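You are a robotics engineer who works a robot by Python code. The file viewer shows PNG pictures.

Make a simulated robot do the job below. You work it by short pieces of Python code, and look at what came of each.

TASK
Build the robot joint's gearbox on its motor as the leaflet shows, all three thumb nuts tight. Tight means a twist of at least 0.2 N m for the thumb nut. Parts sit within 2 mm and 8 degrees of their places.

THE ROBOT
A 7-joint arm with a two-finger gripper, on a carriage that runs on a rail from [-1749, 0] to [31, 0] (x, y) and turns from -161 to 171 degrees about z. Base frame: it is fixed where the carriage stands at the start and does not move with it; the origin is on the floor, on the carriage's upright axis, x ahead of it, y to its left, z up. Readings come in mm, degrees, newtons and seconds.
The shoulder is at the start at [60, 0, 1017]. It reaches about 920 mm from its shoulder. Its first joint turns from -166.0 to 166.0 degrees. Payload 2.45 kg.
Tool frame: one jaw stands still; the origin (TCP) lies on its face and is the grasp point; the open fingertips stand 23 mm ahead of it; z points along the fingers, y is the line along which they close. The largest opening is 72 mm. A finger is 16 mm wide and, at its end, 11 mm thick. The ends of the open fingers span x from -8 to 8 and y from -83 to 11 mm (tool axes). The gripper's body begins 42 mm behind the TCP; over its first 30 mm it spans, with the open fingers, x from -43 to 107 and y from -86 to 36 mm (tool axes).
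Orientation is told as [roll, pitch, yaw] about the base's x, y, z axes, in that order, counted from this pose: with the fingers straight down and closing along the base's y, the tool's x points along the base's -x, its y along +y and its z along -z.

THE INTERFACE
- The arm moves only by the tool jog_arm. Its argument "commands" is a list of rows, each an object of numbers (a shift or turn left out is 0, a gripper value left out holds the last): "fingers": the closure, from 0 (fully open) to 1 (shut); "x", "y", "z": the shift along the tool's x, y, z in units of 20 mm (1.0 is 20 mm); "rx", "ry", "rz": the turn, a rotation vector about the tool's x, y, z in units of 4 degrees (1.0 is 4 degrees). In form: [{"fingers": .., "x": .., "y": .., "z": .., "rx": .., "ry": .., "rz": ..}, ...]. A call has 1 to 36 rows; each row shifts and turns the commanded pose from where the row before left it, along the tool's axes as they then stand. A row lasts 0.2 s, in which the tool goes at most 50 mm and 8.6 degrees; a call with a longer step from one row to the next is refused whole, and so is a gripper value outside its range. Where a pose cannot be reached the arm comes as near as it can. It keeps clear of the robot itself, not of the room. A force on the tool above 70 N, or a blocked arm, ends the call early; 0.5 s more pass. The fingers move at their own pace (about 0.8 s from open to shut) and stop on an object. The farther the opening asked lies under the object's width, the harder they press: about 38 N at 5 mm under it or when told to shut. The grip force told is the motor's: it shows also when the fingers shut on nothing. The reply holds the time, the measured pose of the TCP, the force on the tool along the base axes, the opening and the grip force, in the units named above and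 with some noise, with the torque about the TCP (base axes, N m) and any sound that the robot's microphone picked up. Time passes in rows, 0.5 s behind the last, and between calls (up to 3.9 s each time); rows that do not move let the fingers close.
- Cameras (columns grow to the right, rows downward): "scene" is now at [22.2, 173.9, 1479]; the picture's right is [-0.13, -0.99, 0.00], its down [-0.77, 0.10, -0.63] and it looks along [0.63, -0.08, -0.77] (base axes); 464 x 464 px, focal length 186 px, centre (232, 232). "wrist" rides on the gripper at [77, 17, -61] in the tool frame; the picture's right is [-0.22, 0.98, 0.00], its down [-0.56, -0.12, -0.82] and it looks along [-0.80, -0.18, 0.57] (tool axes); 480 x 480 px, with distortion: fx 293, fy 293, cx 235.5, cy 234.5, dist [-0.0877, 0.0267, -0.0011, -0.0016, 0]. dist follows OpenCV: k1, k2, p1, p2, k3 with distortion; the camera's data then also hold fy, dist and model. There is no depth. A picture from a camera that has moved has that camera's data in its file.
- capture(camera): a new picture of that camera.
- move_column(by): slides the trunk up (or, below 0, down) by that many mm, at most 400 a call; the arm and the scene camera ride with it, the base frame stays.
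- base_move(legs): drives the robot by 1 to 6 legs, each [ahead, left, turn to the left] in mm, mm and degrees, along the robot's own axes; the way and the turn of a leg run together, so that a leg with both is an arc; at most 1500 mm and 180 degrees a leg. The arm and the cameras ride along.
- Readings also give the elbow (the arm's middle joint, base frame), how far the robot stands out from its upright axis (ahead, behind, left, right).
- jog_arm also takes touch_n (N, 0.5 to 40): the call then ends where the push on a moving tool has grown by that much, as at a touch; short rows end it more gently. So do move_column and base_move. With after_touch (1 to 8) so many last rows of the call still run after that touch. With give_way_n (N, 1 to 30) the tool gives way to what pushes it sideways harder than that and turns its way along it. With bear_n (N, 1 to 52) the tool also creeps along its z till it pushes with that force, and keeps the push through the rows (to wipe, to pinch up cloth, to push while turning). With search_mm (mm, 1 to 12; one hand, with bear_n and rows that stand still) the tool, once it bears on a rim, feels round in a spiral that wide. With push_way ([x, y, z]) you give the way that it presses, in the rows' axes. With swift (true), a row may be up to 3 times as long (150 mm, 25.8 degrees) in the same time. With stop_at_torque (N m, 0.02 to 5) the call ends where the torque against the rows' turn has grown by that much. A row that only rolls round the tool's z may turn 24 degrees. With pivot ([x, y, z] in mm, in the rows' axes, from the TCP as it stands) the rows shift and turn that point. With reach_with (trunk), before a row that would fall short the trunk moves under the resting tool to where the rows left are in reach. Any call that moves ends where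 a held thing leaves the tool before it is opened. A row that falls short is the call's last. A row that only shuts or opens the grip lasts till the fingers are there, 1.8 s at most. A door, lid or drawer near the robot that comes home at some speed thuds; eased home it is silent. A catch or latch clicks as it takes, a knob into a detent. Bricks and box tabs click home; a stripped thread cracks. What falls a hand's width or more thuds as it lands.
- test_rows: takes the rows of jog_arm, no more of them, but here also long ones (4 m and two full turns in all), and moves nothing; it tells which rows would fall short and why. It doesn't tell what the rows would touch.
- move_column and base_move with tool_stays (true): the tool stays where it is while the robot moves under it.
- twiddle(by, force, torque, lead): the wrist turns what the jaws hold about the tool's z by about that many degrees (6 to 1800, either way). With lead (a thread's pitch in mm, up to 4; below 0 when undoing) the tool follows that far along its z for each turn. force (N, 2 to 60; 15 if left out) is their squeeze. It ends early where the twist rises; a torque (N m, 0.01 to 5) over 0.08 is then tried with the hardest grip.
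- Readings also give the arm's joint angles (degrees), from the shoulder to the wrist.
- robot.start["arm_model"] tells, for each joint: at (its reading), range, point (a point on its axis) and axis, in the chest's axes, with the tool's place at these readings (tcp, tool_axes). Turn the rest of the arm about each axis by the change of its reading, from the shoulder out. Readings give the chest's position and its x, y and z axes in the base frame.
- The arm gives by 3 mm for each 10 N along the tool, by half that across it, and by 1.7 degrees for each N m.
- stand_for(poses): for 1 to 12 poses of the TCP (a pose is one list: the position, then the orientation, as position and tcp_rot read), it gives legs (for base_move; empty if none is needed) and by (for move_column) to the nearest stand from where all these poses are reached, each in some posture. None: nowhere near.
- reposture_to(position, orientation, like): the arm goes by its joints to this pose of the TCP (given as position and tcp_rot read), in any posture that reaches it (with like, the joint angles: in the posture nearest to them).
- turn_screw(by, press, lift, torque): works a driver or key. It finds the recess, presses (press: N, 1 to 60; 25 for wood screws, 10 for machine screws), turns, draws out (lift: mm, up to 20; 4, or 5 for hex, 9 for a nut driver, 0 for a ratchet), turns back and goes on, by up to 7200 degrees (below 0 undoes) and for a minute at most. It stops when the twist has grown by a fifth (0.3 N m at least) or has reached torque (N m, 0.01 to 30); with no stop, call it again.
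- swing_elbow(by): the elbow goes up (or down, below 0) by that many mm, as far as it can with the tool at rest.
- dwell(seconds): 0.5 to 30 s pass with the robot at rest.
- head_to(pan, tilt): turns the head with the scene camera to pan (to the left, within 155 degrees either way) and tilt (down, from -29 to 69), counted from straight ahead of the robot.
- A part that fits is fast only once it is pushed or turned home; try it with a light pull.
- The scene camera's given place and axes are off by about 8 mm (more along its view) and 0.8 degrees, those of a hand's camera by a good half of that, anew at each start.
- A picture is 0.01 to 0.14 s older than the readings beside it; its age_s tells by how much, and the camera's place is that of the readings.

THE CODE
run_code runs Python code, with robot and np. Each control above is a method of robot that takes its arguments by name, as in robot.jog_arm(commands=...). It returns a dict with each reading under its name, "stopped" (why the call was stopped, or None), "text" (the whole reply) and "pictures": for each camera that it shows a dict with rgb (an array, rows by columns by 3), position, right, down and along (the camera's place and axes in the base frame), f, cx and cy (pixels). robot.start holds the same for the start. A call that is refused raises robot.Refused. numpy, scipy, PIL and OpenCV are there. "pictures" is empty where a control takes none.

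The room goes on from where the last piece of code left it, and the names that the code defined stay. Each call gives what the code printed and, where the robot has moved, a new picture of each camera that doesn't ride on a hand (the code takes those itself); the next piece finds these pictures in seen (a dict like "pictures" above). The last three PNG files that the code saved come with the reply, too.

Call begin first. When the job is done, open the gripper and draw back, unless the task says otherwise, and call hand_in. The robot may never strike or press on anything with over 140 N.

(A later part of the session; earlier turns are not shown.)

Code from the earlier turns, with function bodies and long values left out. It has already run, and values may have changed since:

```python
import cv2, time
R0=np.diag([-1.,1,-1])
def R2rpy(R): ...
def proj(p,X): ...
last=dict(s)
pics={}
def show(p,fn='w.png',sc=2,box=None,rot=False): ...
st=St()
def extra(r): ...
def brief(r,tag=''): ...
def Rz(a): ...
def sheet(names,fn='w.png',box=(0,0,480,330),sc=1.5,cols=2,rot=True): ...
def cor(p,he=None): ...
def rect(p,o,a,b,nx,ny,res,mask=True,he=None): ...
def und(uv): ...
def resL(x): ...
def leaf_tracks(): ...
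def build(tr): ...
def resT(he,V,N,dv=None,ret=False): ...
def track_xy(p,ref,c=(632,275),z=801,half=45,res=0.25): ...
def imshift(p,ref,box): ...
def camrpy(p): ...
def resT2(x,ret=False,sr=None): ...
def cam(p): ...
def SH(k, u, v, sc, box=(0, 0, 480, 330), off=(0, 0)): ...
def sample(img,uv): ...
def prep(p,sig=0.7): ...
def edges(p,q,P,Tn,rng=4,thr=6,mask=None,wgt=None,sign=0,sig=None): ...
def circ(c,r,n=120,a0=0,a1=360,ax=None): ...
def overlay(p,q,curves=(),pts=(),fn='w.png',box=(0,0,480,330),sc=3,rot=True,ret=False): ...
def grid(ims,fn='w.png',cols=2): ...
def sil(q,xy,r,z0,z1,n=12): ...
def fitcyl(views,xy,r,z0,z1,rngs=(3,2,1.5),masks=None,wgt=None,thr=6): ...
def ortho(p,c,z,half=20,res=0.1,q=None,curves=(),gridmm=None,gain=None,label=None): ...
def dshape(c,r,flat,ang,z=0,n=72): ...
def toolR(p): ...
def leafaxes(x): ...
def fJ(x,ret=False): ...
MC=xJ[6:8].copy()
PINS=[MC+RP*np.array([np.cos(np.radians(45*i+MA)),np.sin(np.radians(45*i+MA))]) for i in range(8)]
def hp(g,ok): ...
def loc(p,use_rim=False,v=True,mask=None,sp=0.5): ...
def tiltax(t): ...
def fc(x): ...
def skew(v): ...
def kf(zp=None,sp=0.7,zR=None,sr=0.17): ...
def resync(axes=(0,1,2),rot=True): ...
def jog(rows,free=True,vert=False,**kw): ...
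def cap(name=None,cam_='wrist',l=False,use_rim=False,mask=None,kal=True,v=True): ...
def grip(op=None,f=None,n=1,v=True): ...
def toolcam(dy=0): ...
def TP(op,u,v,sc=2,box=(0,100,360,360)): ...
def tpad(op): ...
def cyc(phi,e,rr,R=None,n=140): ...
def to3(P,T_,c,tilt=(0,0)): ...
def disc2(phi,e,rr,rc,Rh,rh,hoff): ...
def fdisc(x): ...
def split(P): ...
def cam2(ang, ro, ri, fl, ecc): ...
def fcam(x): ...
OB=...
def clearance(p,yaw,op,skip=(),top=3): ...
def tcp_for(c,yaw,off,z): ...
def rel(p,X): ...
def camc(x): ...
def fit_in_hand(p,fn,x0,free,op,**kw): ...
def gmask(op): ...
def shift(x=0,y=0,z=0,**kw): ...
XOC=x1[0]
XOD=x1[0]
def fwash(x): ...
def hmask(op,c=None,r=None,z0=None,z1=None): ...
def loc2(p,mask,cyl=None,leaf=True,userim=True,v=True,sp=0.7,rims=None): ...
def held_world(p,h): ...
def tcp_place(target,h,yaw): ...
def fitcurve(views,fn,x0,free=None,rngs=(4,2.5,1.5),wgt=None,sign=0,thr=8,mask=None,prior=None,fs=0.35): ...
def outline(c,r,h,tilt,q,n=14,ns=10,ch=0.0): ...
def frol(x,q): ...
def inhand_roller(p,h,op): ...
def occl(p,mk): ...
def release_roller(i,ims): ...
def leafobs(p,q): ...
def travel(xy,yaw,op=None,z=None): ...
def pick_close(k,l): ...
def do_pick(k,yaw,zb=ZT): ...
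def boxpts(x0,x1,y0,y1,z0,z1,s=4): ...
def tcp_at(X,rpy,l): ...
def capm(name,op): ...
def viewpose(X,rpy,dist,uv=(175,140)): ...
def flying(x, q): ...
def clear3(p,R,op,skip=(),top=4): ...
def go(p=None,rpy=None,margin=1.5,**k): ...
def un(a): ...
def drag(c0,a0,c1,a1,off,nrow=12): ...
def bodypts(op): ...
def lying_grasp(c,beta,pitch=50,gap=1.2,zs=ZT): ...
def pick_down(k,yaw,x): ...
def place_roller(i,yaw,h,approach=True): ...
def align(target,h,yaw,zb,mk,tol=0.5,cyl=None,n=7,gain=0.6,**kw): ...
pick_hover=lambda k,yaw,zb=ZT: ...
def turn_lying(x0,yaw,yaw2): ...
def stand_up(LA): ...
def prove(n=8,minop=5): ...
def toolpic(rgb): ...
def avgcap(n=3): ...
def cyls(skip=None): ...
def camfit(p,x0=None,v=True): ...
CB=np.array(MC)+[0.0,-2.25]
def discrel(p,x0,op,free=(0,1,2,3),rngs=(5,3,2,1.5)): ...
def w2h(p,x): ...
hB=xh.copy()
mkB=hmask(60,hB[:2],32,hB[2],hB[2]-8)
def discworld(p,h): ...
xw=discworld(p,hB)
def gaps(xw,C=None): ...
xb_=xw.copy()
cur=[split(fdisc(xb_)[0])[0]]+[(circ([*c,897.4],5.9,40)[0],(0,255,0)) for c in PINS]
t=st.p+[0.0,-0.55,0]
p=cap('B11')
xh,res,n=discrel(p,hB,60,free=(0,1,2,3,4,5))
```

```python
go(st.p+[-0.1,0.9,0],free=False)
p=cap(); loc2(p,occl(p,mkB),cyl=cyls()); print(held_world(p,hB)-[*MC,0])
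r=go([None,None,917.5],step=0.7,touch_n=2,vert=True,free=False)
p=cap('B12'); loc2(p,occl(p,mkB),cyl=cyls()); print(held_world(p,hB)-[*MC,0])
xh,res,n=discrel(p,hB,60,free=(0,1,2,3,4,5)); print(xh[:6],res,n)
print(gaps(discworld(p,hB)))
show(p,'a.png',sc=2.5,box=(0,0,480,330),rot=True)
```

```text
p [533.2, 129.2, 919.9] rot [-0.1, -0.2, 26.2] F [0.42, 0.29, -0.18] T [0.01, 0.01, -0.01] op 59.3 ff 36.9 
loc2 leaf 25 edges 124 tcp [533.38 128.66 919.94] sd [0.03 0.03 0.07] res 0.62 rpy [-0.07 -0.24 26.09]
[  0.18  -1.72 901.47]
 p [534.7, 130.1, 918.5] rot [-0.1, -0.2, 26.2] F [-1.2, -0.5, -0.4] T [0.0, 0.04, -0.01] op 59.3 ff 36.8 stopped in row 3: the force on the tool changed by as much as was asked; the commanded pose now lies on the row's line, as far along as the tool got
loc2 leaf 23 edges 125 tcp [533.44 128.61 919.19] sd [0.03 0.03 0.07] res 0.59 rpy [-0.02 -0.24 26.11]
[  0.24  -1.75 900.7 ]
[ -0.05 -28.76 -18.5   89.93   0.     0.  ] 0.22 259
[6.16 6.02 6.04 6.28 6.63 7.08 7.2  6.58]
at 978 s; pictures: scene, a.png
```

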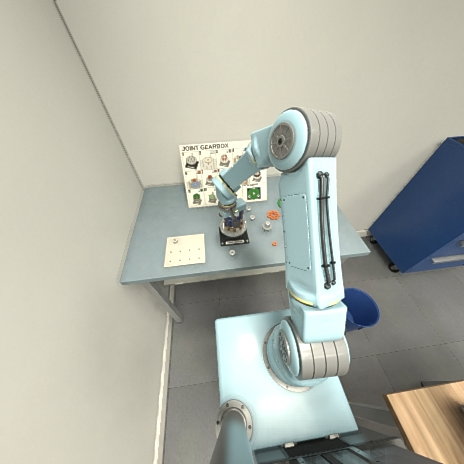

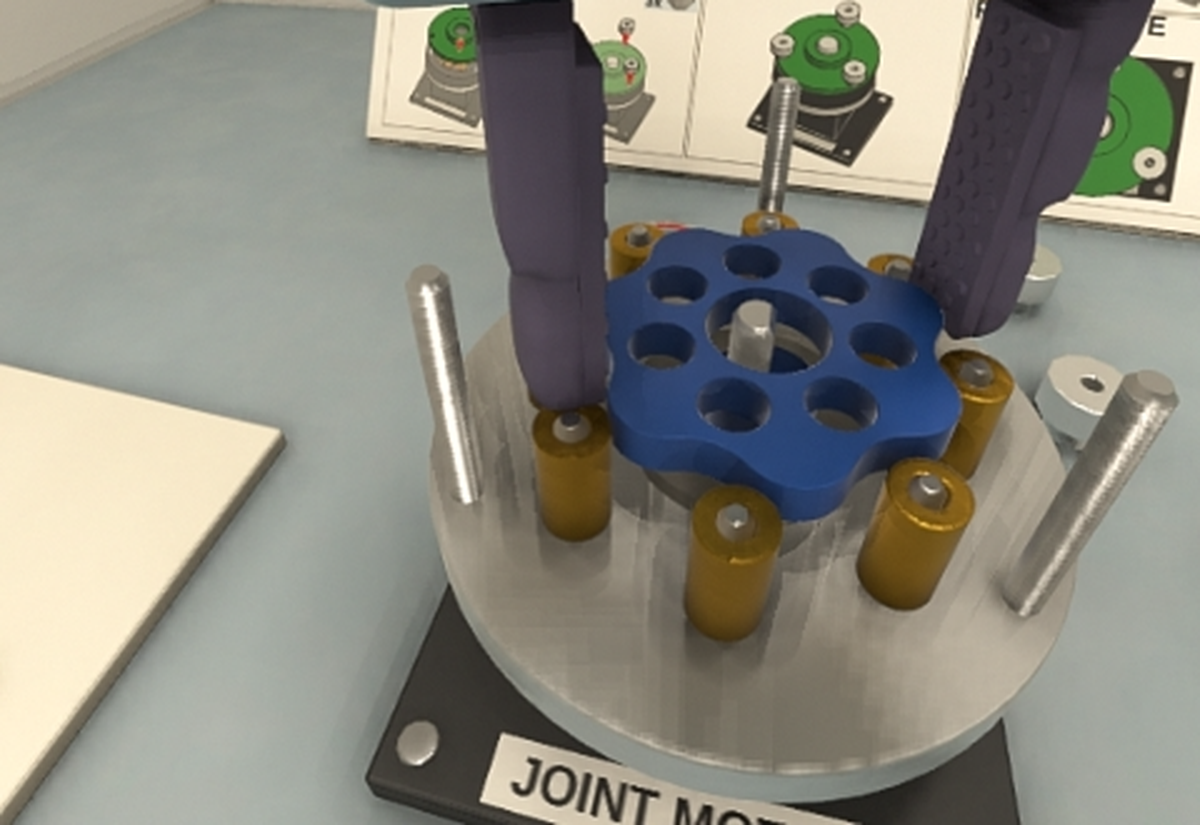

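```python
go(st.p+[-0.6,-0.1,0.7],free=False)
p=cap(); loc2(p,occl(p,mkB),cyl=cyls()); print(held_world(p,hB)-[*MC,0])
```

```text
p [532.6, 129.4, 920.1] rot [-0.1, -0.2, 26.2] F [-0.05, -0.64, -0.36] T [0.03, 0.0, -0.03] op 59.3 ff 36.3 
loc2 leaf 23 edges 116 tcp [532.45 128.71 920.28] sd [0.03 0.03 0.06] res 0.39 rpy [ 0.06 -0.2  26.11]
[ -0.78  -1.63 901.75]
at 978 s; pictures: scene
```

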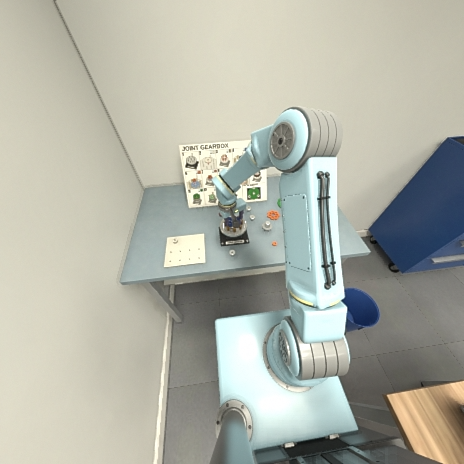

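```python
def trim(target,h,mk,tol=0.25,n=8,gain=0.5,zb=None,mx=0.5):
    for it in range(n):
        p=cap(); loc2(p,occl(p,mk),cyl=cyls(),v=False); w=held_world(p,h); e=w[:2]-target[:2]
        print('  trim',e,round(w[2],2),last['wrist_force'])
        if np.hypot(*e)<tol or it==n-1: break
        d=np.clip(-e*gain,-mx,mx); dz=0 if zb is None else np.clip((zb-w[2])*gain,-0.4,0.4)
        jog([dict(zip('xyz',(st.R.T@[d[0],d[1],dz])/20)),{},{}],free=False)
    return p,e
p,e=trim(np.array(MC)+[-0.2,-1.85],hB,mkB,zb=901.3)
```

```text
trim [-0.57  0.22] 901.75 [-0.1, 0.5, -0.2]
  trim [-0.57  0.23] 901.71 [0.5, -0.5, 0.3]
  trim [ 0.45 -0.02] 901.35 [-0.7, -0.4, -0.5]
  trim [0.49 0.01] 901.37 [0.3, -0.4, -0.8]
  trim [0.49 0.01] 901.37 [0.3, 0.6, -0.6]
  trim [-0.46  0.18] 901.36 [-0.5, -0.1, -0.5]
  trim [-0.49  0.14] 901.35 [-0.6, -0.3, -0.6]
  trim [0.45 0.04] 901.25 [0.5, -0.4, -0.6]
at 983 s; pictures: scene
```

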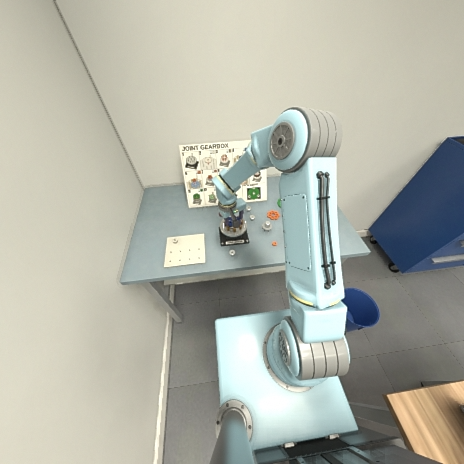

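```python
jog([{'rz':0.45/4},{},{}],free=False)
p=cap(); loc2(p,occl(p,mkB),cyl=cyls(),v=False); xw=discworld(p,hB); print(xw[:2]-MC,xw[2:4],gaps(xw))
```

```text
[ 0.05 -1.82] [900.98 115.31] [6.5  6.26 6.13 6.17 6.36 6.72 7.13 6.9 ]
at 984 s; pictures: scene
```

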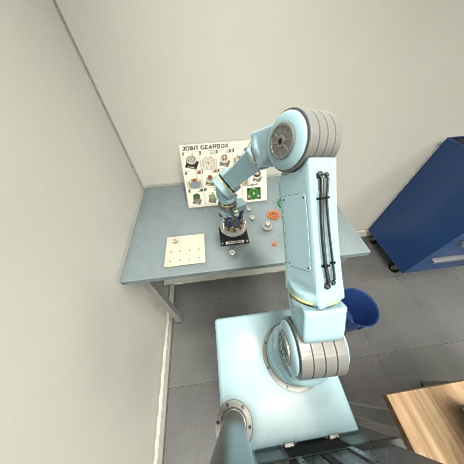

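```python
r=grip(64,n=3); print(r['text'].split('\n')[-1])
p=capm('B13',64)
show(p,'a.png',sc=2.5,box=(0,0,480,330),rot=True)
```

```text
grip 0.109 p [533.6, 128.9, 919.6] rot [0.2, -0.2, 25.6] F [0.26, 0.15, 0.01] T [-0.02, 0.01, 0.0] op 64.2 ff 0.0 
head pan, tilt: [-7.4, 50.8]
loc2 leaf 24 edges 141 tcp [533.51 128.61 919.53] sd [0.03 0.03 0.06] res 0.65 rpy [ 0.   -0.22 25.54]
at 985 s; pictures: scene, a.png
```

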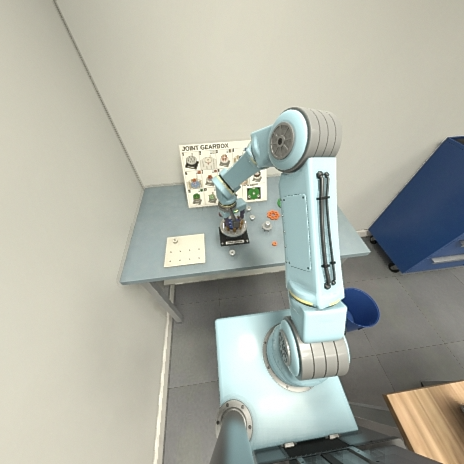

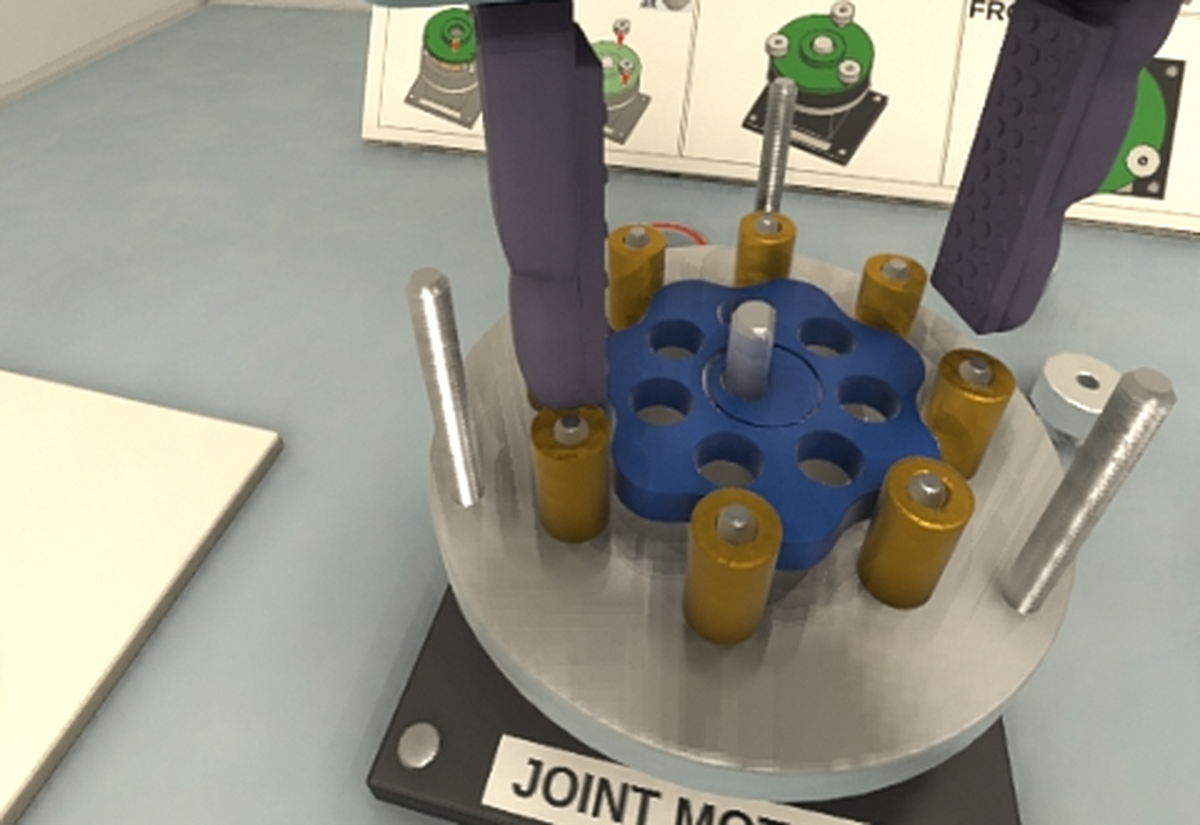

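```python
go([None,None,935],step=4,v=False,free=False); go([None,None,965],step=15,v=False); st.skip=()
go([524.7,95.4,965],[0,10,130],fingers=1-60/71.8,v=False); go([None,None,958.9])
p=capm('B14',60)
x0=hB.copy(); x0[:6]=[*CB,888.3,-90,0,0]
xB,res,n=fitcurve([p,pics['B13']],fdisc,x0,free=[0,1,2,3,4,5],mask=None,rngs=(3,2,1.5)); print(xB[:2]-MC,xB[2:6],res,n,gaps(xB))
grid([ortho(p,MC,888.3,half=42,res=0.1,curves=split(fdisc(xB)[0])),ortho(p,MC,888.3,half=14,res=0.04,gain=1)],'a.png')
```

```text
p [524.8, 95.0, 959.6] rot [0.2, 10.0, 129.9] F [0.02, -0.27, -0.08] T [-0.02, 0.0, -0.03] op 60.4 ff 0.1 
loc2 leaf 0 edges 164 tcp [525.04  94.76 959.99] sd [0.03 0.03 0.09] res 0.41 rpy [  0.18  10.05 129.98]
[-0.   -2.04] [888.35 -89.49   0.     0.  ] 0.25 548 [6.43 6.35 6.34 6.46 6.62 6.87 6.91 6.64]
at 992 s; pictures: scene, a.png
```

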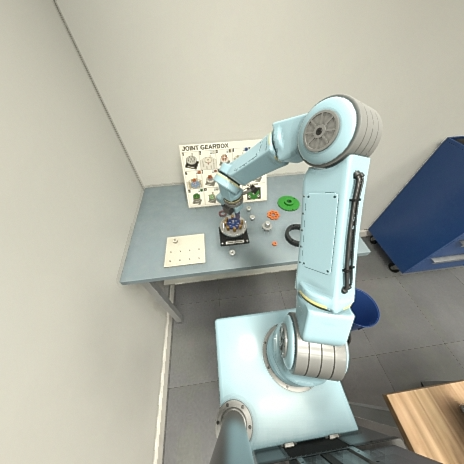

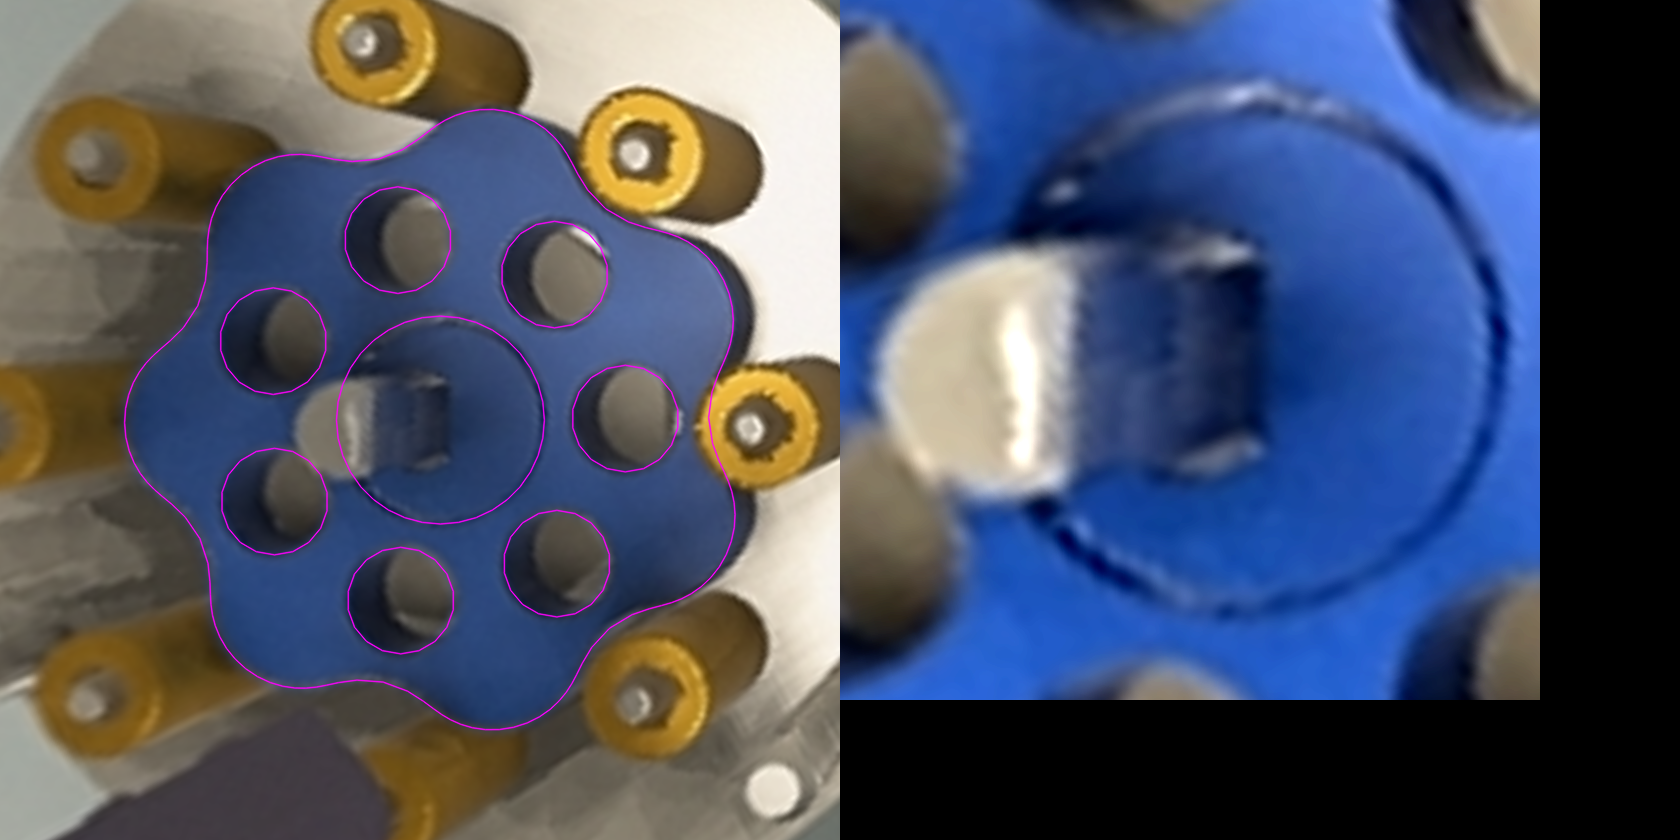

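```python
OB['bdiscM']=(xB[0],xB[1],31.6,888.4)
yaw=157.0
cc=camc(XOC)
T=tcp_for(cc,yaw,9.85+2,824.7)
print(T,clear3(T,[0,0,yaw],28,skip=('table',)))
go([None,None,975],[0,0,140],v=False)
travel(T[:2],yaw,op=28)
go([None,None,850])
p=cap('O1')
xh=np.array(XOC,float); xh[:3]=R0@rel(p,XOC[:3]); xh[3]=XOC[3]-R2rpy(toolR(p))[2]; print(xh)
xh,res,n=fit_in_hand(p,fcam,xh,[0,1,3],28,rngs=(5,3,2,1.5)); print(xh[:4],res,n,camc(xh))
P=fcam(xh)[0]
pp=fit_in_hand.p
grid([ortho(pp,xh[:2],xh[2],half=16,res=0.05,curves=[P]),ortho(pp,xh[:2],xh[2],half=16,res=0.05)],'a.png')
```

```text
[465.68 -80.84 824.7 ] [(1.8, 'ocam', 'fix'), (6.2, 'ocam', 'mov'), (25.2, 'carrier', 'body'), (28.5, 'carrier', 'cam')]
 p [464.6, -80.6, 850.4] rot [0.1, 0.0, 156.6] F [-0.03, -0.36, -0.4] T [-0.01, -0.03, -0.01] op 28.3 ff 0.1 
[  -1.68   -9.64  -41.16 -247.2     0.      0.      9.84    4.8     3.07   -2.55]
[  -2.03  -10.52  -41.16 -248.26] 0.18 68 [ -1.08 -12.89]
at 996 s; pictures: scene, a.png
```

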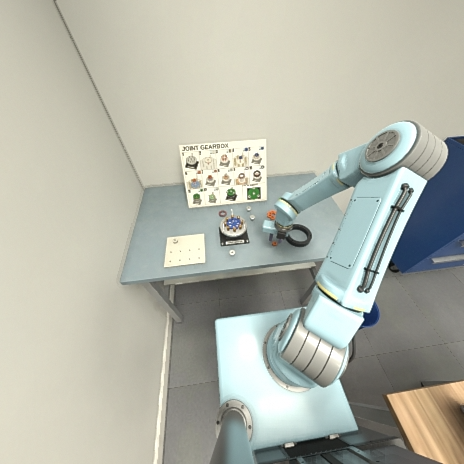

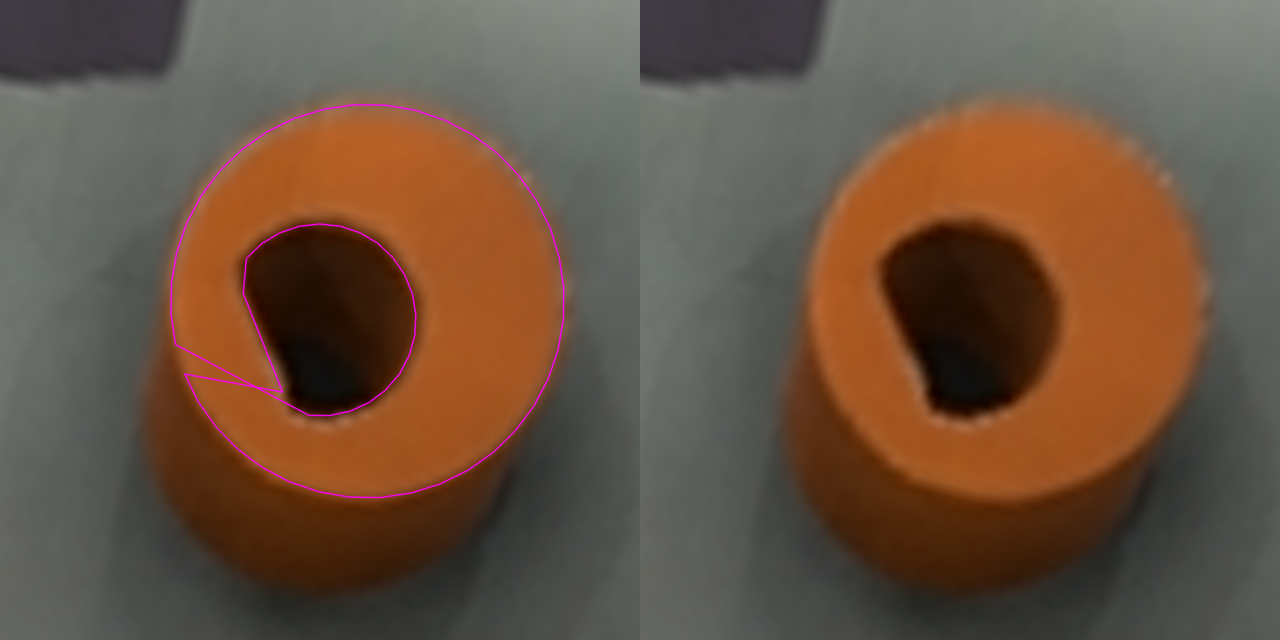

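```python
xh[3]%=360
xh,res,n=fit_in_hand(p,fcam,xh,[0,1,2,3],28,rngs=(3,2,1.5)); print(xh[:4],res,n,camc(xh))
st.skip=('ocam','table')
c=camc(xh); d=np.array([c[0],c[1]+11.5,0])
go(st.p+Rz(157)@d+[0,0,-15],step=6)
p=cap('O2'); xh[:2]-=d[:2]; xh[2]+=15
xh,res,n=fit_in_hand(p,fcam,xh,[0,1,2,3],28,rngs=(4,3,2,1.5)); print(xh[:4],res,n,camc(xh))
c=camc(xh); d=np.array([c[0],c[1]+11.2,0])
go(st.p+Rz(157)@d,v=False)
go([None,None,825.0],step=2,touch_n=3,vert=True)
p=cap('O3'); xh[:2]-=d[:2]; xh[2]=-15.6
xh,res,n=fit_in_hand(p,fcam,xh,[0,1,2,3],28,rngs=(4,3,2,1.5)); print(xh[:4],res,n,camc(xh))
show(p,'a.png',sc=3,box=(60,20,400,330),rot=True)
```

```text
[ -2.06 -10.51 -41.12 111.78] 0.18 68 [ -1.11 -12.88]
 p [466.8, -78.8, 835.1] rot [0.1, 0.0, 156.6] F [0.21, -0.03, -0.55] T [-0.03, 0.01, 0.03] op 28.3 ff 0.1 
[  0.12  -9.4  -26.38 110.81] 0.22 64 [  1.03 -11.79]
 p [465.8, -79.1, 825.8] rot [0.1, 0.0, 156.6] F [0.26, -0.27, 0.23] T [-0.02, -0.03, 0.01] op 28.3 ff 0.0 
[ -0.92  -8.54 -16.58 109.34] 0.2 62 [ -0.08 -10.94]
at 1000 s; pictures: scene, a.png
```

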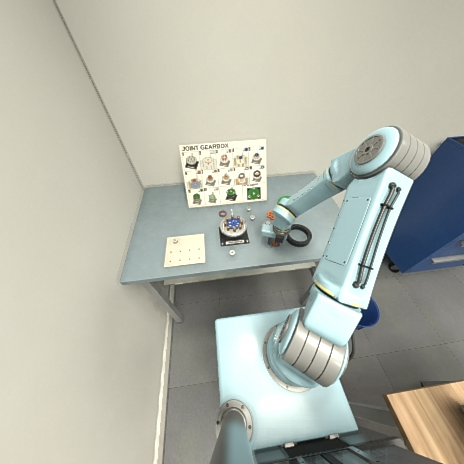

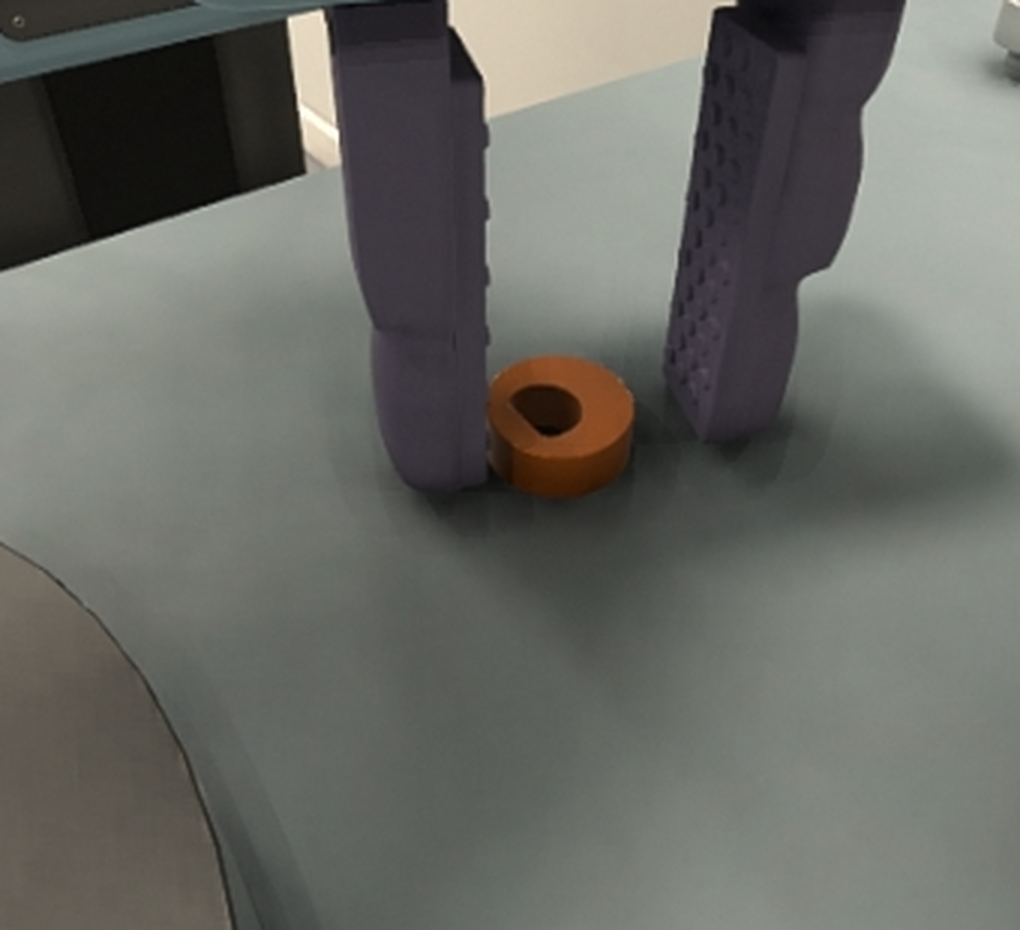

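```python
shift(y=-0.9,free=False,v=False)
grip(0,n=2)
go(st.p+[0,0,6],step=2,v=False)
prove(8,15)
pp=avgcap(4)
xh[:2]=[-0.9,-7.1]; xh[2]=-16.0
for w in (None,(1,0,0),(1,-0.5,-0.5)):
    try:
        x1,res,n=fitcurve([pp],fcam,xh,free=[0,1,3],mask=gmask(19),wgt=w,rngs=(3,2,1.5)); print(w,x1[:4],res,n,camc(x1))
        x2,res,n=fitcurve([pp],fcam,xh,free=[0,1,2,3,6,7,8],mask=gmask(19),wgt=w,rngs=(3,2,1.5)); print(w,x2,res,n,camc(x2))
    except Exception as e: print(w,e)
x1,res,n=fitcurve([pp],fcam,xh,free=[0,1,3],mask=gmask(19),rngs=(3,2,1.5))
P=fcam(x1)[0]
grid([ortho(pp,x1[:2],x1[2],half=16,res=0.05,curves=[P[:40],P[40:]]),ortho(pp,x1[:2],x1[2],half=16,res=0.05)],'a.png')
```

```text
grip 1.000 p [467.4, -76.8, 825.5] rot [0.1, 0.1, 156.6] F [-0.06, -0.14, 0.16] T [-0.03, 0.03, -0.03] op 18.4 ff 38.0 
hold proved 18.4 38.0
None [ -1.6   -6.85 -16.   107.61] 0.23 50 [-0.83 -9.28]
None [ 16.02 -11.99 -33.27 109.55   0.     0.    12.06   5.95   3.68  -2.55] 0.11 50 [ 16.88 -14.39]
(1, 0, 0) [ -1.6   -6.89 -16.   110.09] 0.23 41 [-0.73 -9.29]
(1, 0, 0) [ 14.58 -11.55 -31.87 111.69   0.     0.    11.97   5.88   3.6   -2.55] 0.09 43 [ 15.52 -13.92]
(1, -0.5, -0.5) [ -1.63  -6.94 -16.   106.9 ] 0.2 34 [-0.89 -9.38]
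(1, -0.5, -0.5) [  6.15  -9.15 -23.73 104.69   0.     0.    11.02   5.42   3.08  -2.55] 0.11 33 [  6.79 -11.62]
at 1011 s; pictures: scene, a.png
```

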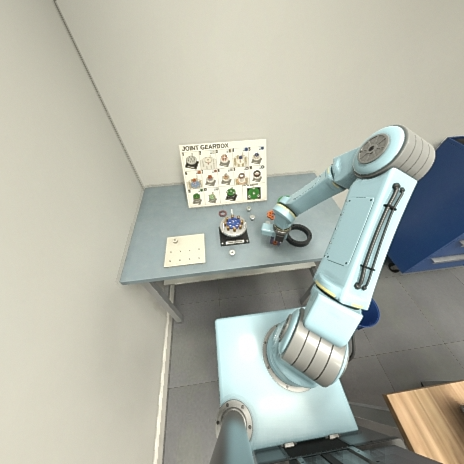

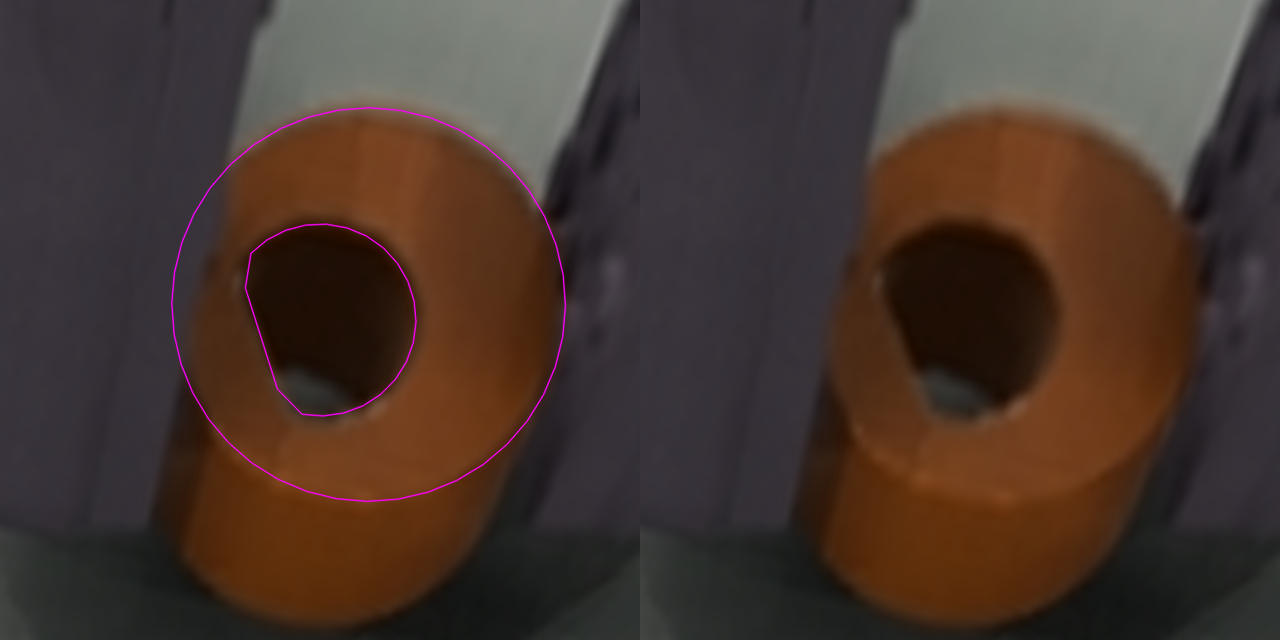

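```python
hO=np.array([-1.6,-6.87,-16.0,111.5,0,0,9.84,4.8,3.07,-2.55]); del OB['ocam']; st.skip=()
yawO=270-hO[3]
T=tcp_place([*MC,0],hO,yawO); print(T,yawO)
print(clear3([T[0],T[1],912.3],[0,0,yawO],22.5,skip=('shaft',)))
go([None,None,870],step=8,v=False)
go([480,-20,870],[0,0,yawO],step=12,v=False)
prove(3,15)
go([None,None,957],step=12,v=False)
go([T[0],T[1],957],step=12,v=False)
st.skip=('shaft',)
go([None,None,930],step=5)
mkO=hmask(18.4,camc(hO),10,hO[2],hO[2]-8)
p=cap('O4'); loc2(p,occl(p,mkO),cyl=cyls()); print(held_world(p,hO)-[*MC,0])
show(p,'a.png',sc=3,box=(60,20,400,330),rot=True)
```

```text
[541.87  98.79  16.  ] 158.5
[(-0.3, 'pin2', 'mov'), (1.7, 'bcam', 'fix'), (1.7, 'bdiscM', 'fix'), (1.7, 'bdiscM', 'mov')]
Traceback (most recent call last):
  File "code129", line 6, in <module>
    go([480,-20,870],[0,0,yawO],step=12,v=False)
    ~~^^^^^^^^^^^^^^^^^^^^^^^^^^^^^^^^^^^^^^^^^^
  File "code68", line 36, in go
    if c[0]<margin: raise RuntimeError(f'path too close {c} at {st.p+(p1-st.p)*i/n}')
                    ^^^^^^^^^^^^^^^^^^^^^^^^^^^^^^^^^^^^^^^^^^^^^^^^^^^^^^^^^^^^^^^^^
RuntimeError: path too close (0.4, 'stud2', 'body') at [480. -20. 870.]
at 1013 s; pictures: scene
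```

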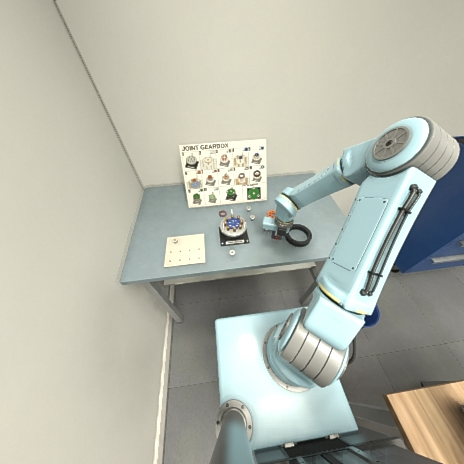

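```python
prove(3,15)
go([None,None,957],[0,0,yawO],step=12,v=False)
go([T[0],T[1],957],step=12,v=False)
st.skip=('shaft',)
go([None,None,930],step=5)
mkO=hmask(18.4,camc(hO),10,hO[2],hO[2]-8)
p=cap('O4'); loc2(p,occl(p,mkO),cyl=cyls()); print(held_world(p,hO)-[*MC,0])
show(p,'a.png',sc=3,box=(60,20,400,330),rot=True)
```

```text
hold proved 18.4 37.9
 p [542.4, 99.1, 929.5] rot [0.2, 0.1, 158.2] F [0.24, -0.1, -0.37] T [0.01, -0.03, 0.0] op 18.4 ff 38.0 
loc2 leaf 0 edges 122 tcp [541.77  98.17 930.54] sd [0.04 0.03 0.08] res 0.7 rpy [  0.07   0.16 158.14]
[ -0.03  -0.68 914.53]
at 1024 s; pictures: scene, a.png
```

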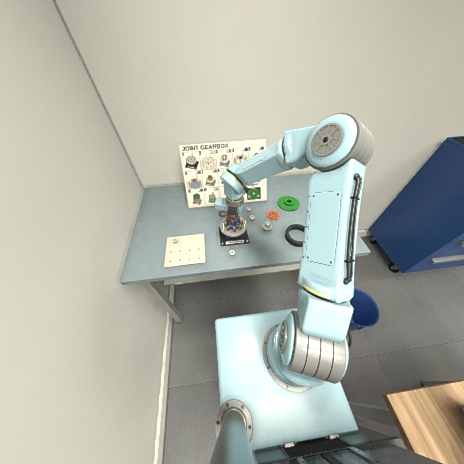

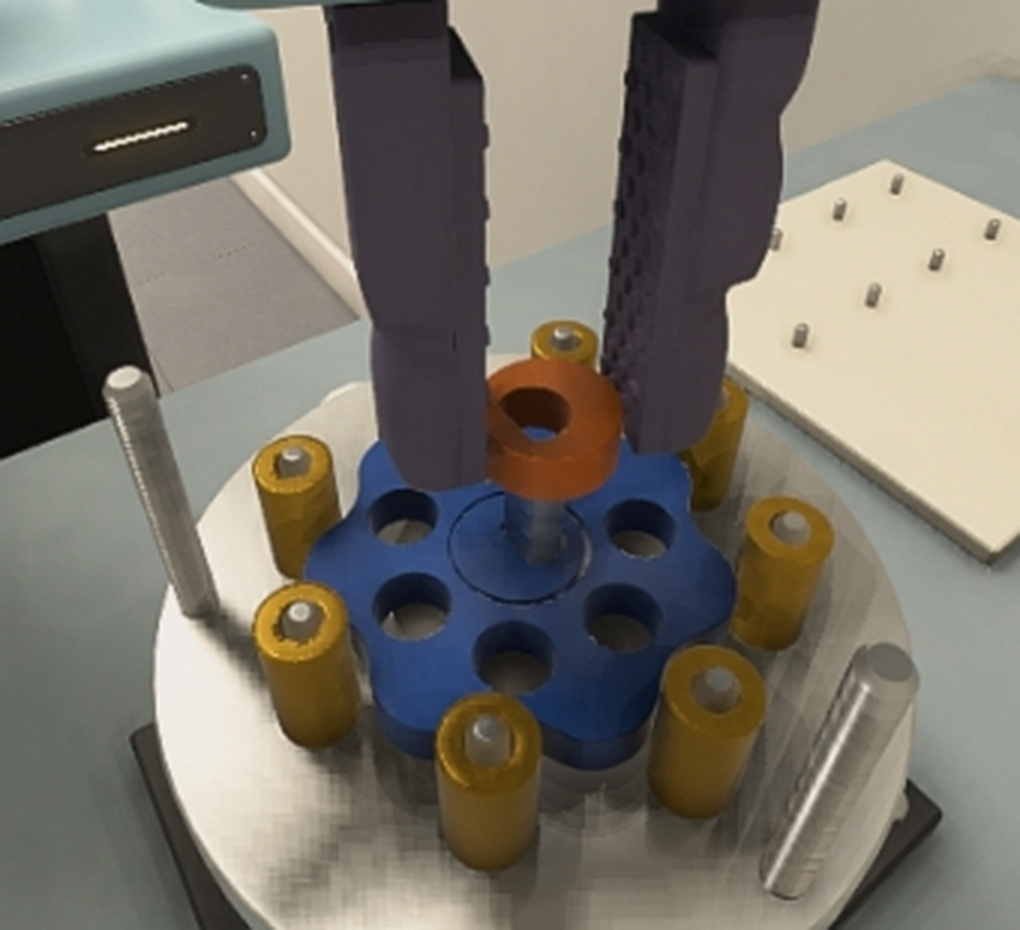

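```python
go(st.p+[0,0.6,-2],step=2,free=False,v=False)
p,e=trim(np.array(MC),hO,mkO,tol=0.45,n=4)
st.skip=('shaft','bcam','bdiscM')
r=go([None,None,916],step=1,touch_n=4,vert=True,free=False,margin=0.5)
p=cap('O5'); loc2(p,occl(p,mkO),cyl=cyls()); print(held_world(p,hO)-[*MC,0])
show(p,'a.png',sc=3,box=(60,20,400,330),rot=True)
```

```text
trim [0.01 0.37] 911.87 [-0.3, -0.5, -0.6]
 p [540.7, 100.0, 915.5] rot [0.2, 0.1, 158.2] F [-0.29, 0.3, -0.08] T [-0.01, 0.0, -0.05] op 18.4 ff 37.9 
loc2 leaf 0 edges 133 tcp [541.97  98.93 915.86] sd [0.03 0.02 0.06] res 0.44 rpy [  0.15   0.02 158.14]
[  0.13   0.07 899.84]
at 1028 s; pictures: scene, a.png
```

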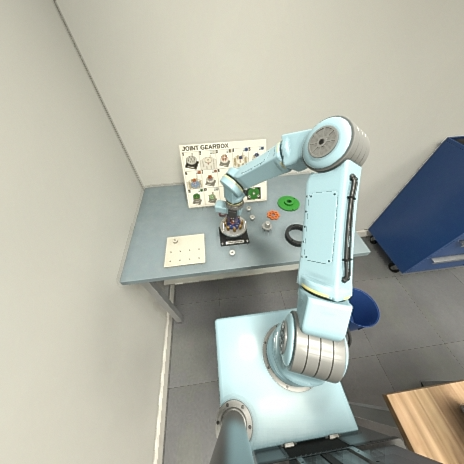

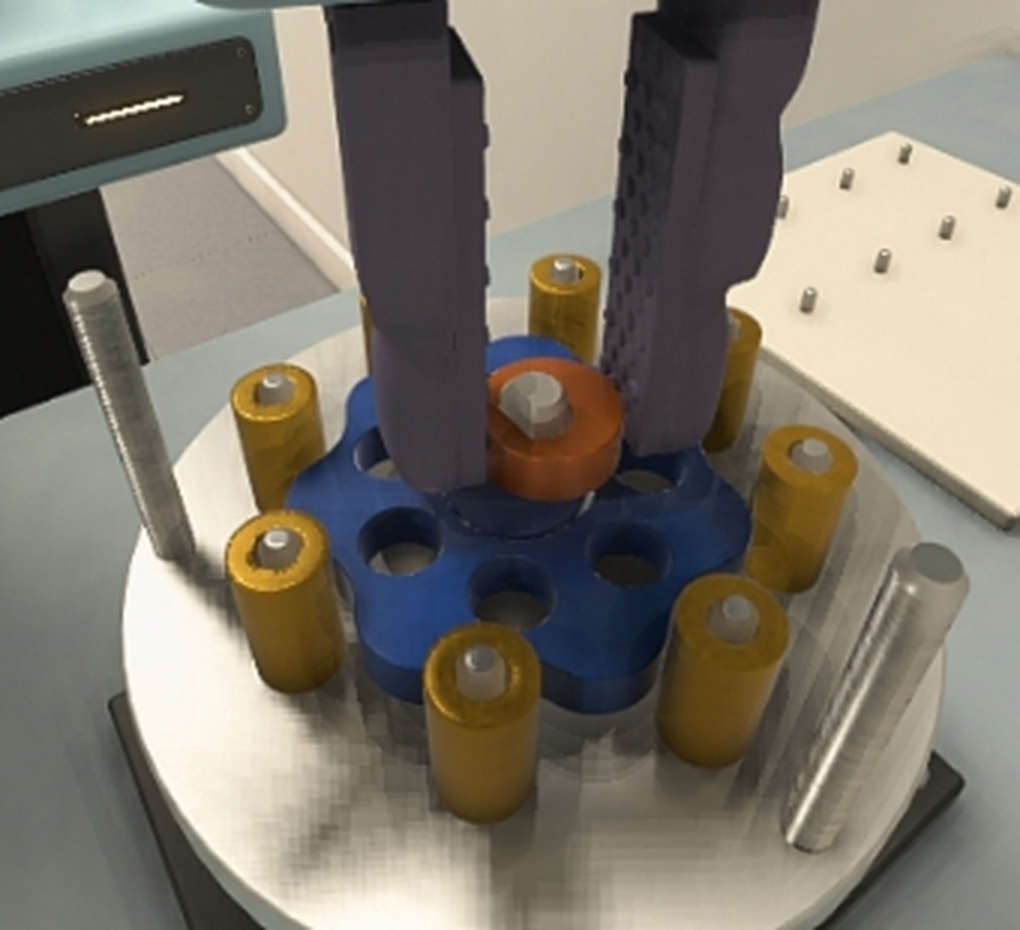

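```python
r=go([None,None,911],step=0.7,touch_n=2,vert=True,free=False,margin=0.5)
p=cap('O6'); loc2(p,occl(p,mkO),cyl=cyls()); print(held_world(p,hO)-[*MC,0])
ims=[ortho(p,MC,896.3,half=14,res=0.05,gain=1)]
grip(21.7,n=2)
p=capm('O7',21.7)
ims.append(ortho(p,MC,896.3,half=14,res=0.05,gain=1))
grid(ims,'a.png')
```

```text
p [542.0, 99.1, 913.3] rot [0.2, 0.1, 158.2] F [0.1, -0.5, 0.2] T [0.02, -0.02, 0.0] op 18.4 ff 37.9 stopped in row 8: the force on the tool changed by as much as was asked; the commanded pose now lies on the row's line, as far along as the tool got
loc2 leaf 0 edges 135 tcp [542.    98.76 912.56] sd [0.04 0.02 0.08] res 0.84 rpy [  0.05   0.05 158.29]
[  0.16  -0.06 896.56]
grip 0.698 p [542.0, 98.6, 913.3] rot [0.3, 0.1, 158.2] F [-0.38, -1.65, 0.09] T [-0.02, 0.02, 0.0] op 21.4 ff 0.1 
loc2 leaf 0 edges 138 tcp [541.87  98.25 912.26] sd [0.04 0.03 0.09] res 0.96 rpy [  0.11   0.07 158.28]
at 1031 s; pictures: scene, a.png
```

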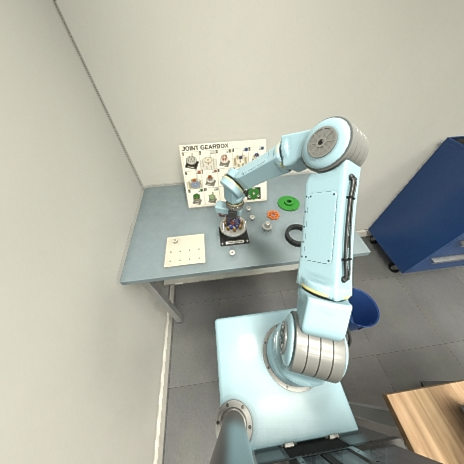

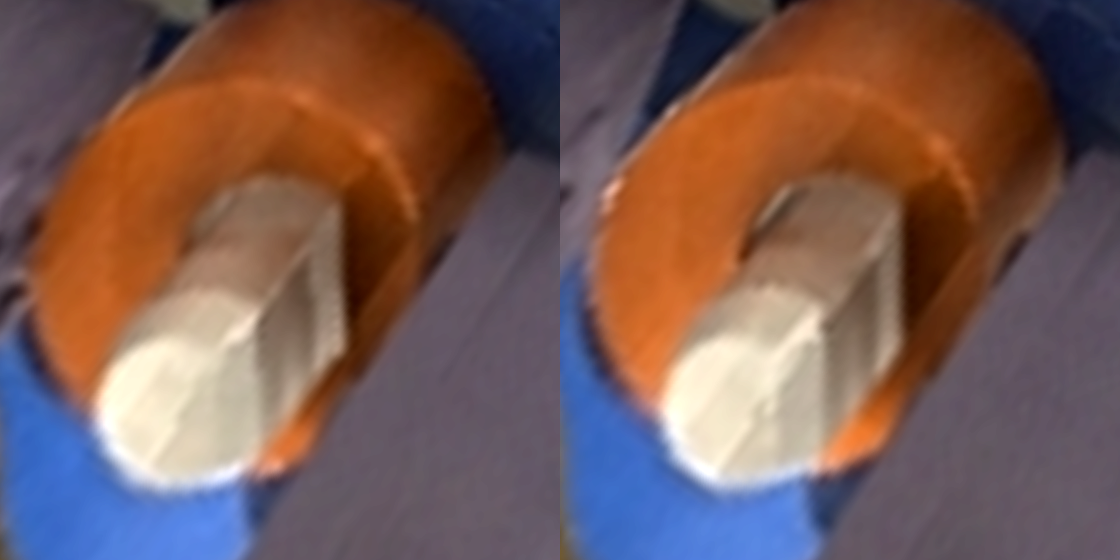

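```python
shift(y=1.0,free=False,margin=-1)
go([None,None,922],step=2,margin=-1,free=False)
go([None,None,950],step=12,margin=0,v=False); st.skip=()
go([524.7,95.4,966],[0,10,130],fingers=1-60/71.8)
p=capm('O8',60)
def camfit2(p,c,z):
    mk=gmask(p['op']); q=cam(p); P=np.vstack([circ([*MC,zz],5.2,16)[0] for zz in (z,904)]); cv2.fillConvexPoly(mk,cv2.convexHull(np.round(proj(q,P)).astype(np.int32)),1)
    return fitcurve([p],fc,[*c,z,9.85],free=[0,1],mask=mk,rngs=(2.5,1.5))
x,res,n=camfit2(p,np.array(MC)+[0,2.7],896.3); print(x[:2]-MC,res,n)
grid([ortho(p,MC,896.3,half=14,res=0.04,gain=1,curves=[fc(x)[0]]),ortho(p,MC,896.3,half=14,res=0.04,gain=1)],'a.png')
```

```text
p [540.5, 98.8, 913.3] rot [0.2, 0.1, 158.2] F [-0.25, -0.17, -0.31] T [0.02, 0.01, -0.04] op 21.4 ff 0.0 
 p [541.6, 99.0, 921.7] rot [0.2, 0.1, 158.2] F [-0.03, 0.31, 0.36] T [-0.01, -0.01, -0.01] op 21.4 ff 0.1 
 p [525.4, 96.0, 964.7] rot [0.0, 9.8, 130.0] F [-0.16, -0.38, 0.04] T [0.01, -0.04, -0.01] op 60.4 ff 0.1 
loc2 leaf 0 edges 160 tcp [525.16  95.69 965.51] sd [0.03 0.04 0.09] res 0.4 rpy [  0.02   9.67 130.05]
[0.36 2.76] 0.24 47
at 1035 s; pictures: scene, a.png
```

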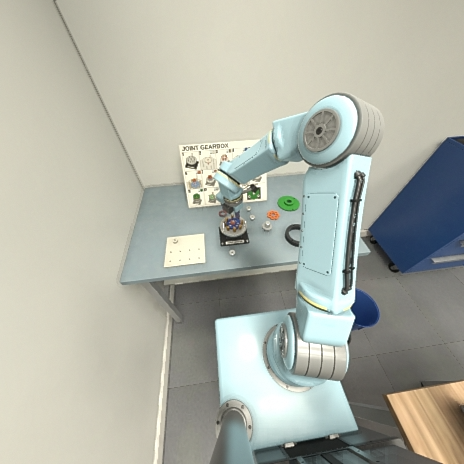

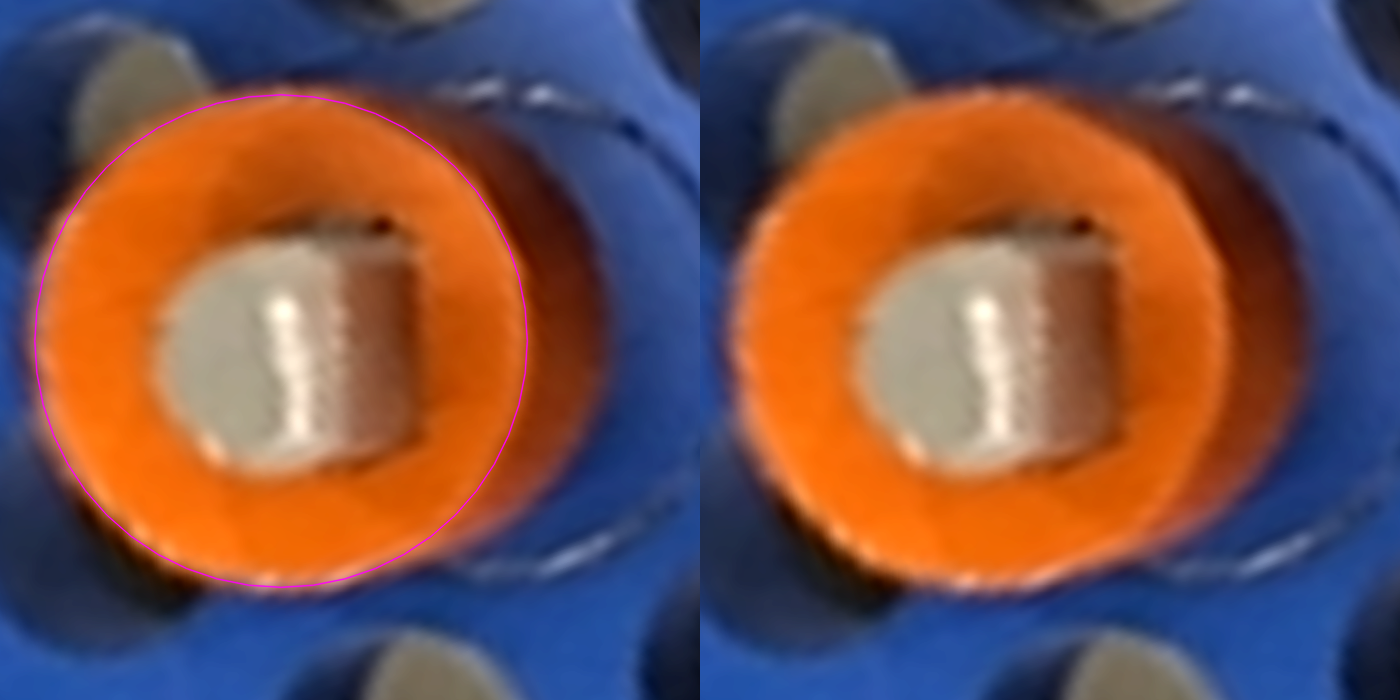

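```python
CO=np.array(MC)+[0.25,2.72]; OB['ocamM']=(CO[0],CO[1],9.9,896.4)
yaw=XOD[3]+6*360/7-90
T=tcp_for(XOD[:2],yaw,31.5,827.8)
print(yaw,T,clear3(T,[0,0,yaw],71,skip=('table',)))
go([None,None,975],[0,0,135],v=False)
travel(T[:2],yaw,op=71)
go([None,None,865])
p=cap('D1')
xh=w2h(p,XOD); xh[3]=(xh[3]+6*360/7)
xh,res,n=discrel(p,xh,71,rngs=(6,4,2.5,1.5)); print(xh[:4],res,n)
st.skip=('odisc',)
d=np.array([xh[0]-0,xh[1]+31.5,xh[2]+27.5])
go(st.p+Rz(R2rpy(st.R)[2])@d,[0,0,R2rpy(st.R)[2]+xh[3]-90],step=10)
p=cap('D2'); xh[:4]=[0,-31.5,-27.5,90]
xh,res,n=discrel(p,xh,71); print(xh[:4],res,n)
overlay(fit_in_hand.p,cam(fit_in_hand.p),split(fdisc(xh)[0]),fn='a.png',sc=2.5)
```

```text
138.5830060440136 [ 624.41 -134.89  827.8 ] [(-0.5, 'odisc', 'fix'), (7.5, 'odisc', 'mov'), (37.0, 'carrier', 'body'), (63.9, 'leaflet', 'mov')]
 p [624.9, -135.0, 864.5] rot [0.0, -0.2, 138.3] F [0.48, -0.35, -0.36] T [0.02, -0.01, -0.02] op 71.5 ff 0.1 
[  1.11 -31.04 -56.31  90.14] 0.1 302
 p [624.4, -133.9, 836.7] rot [0.2, 0.2, 138.8] F [0.0, -0.27, -0.13] T [0.01, -0.02, -0.01] op 71.5 ff 0.1 
[ -0.13 -31.81 -26.88  89.75] 0.09 293
at 1041 s; pictures: scene, a.png
```

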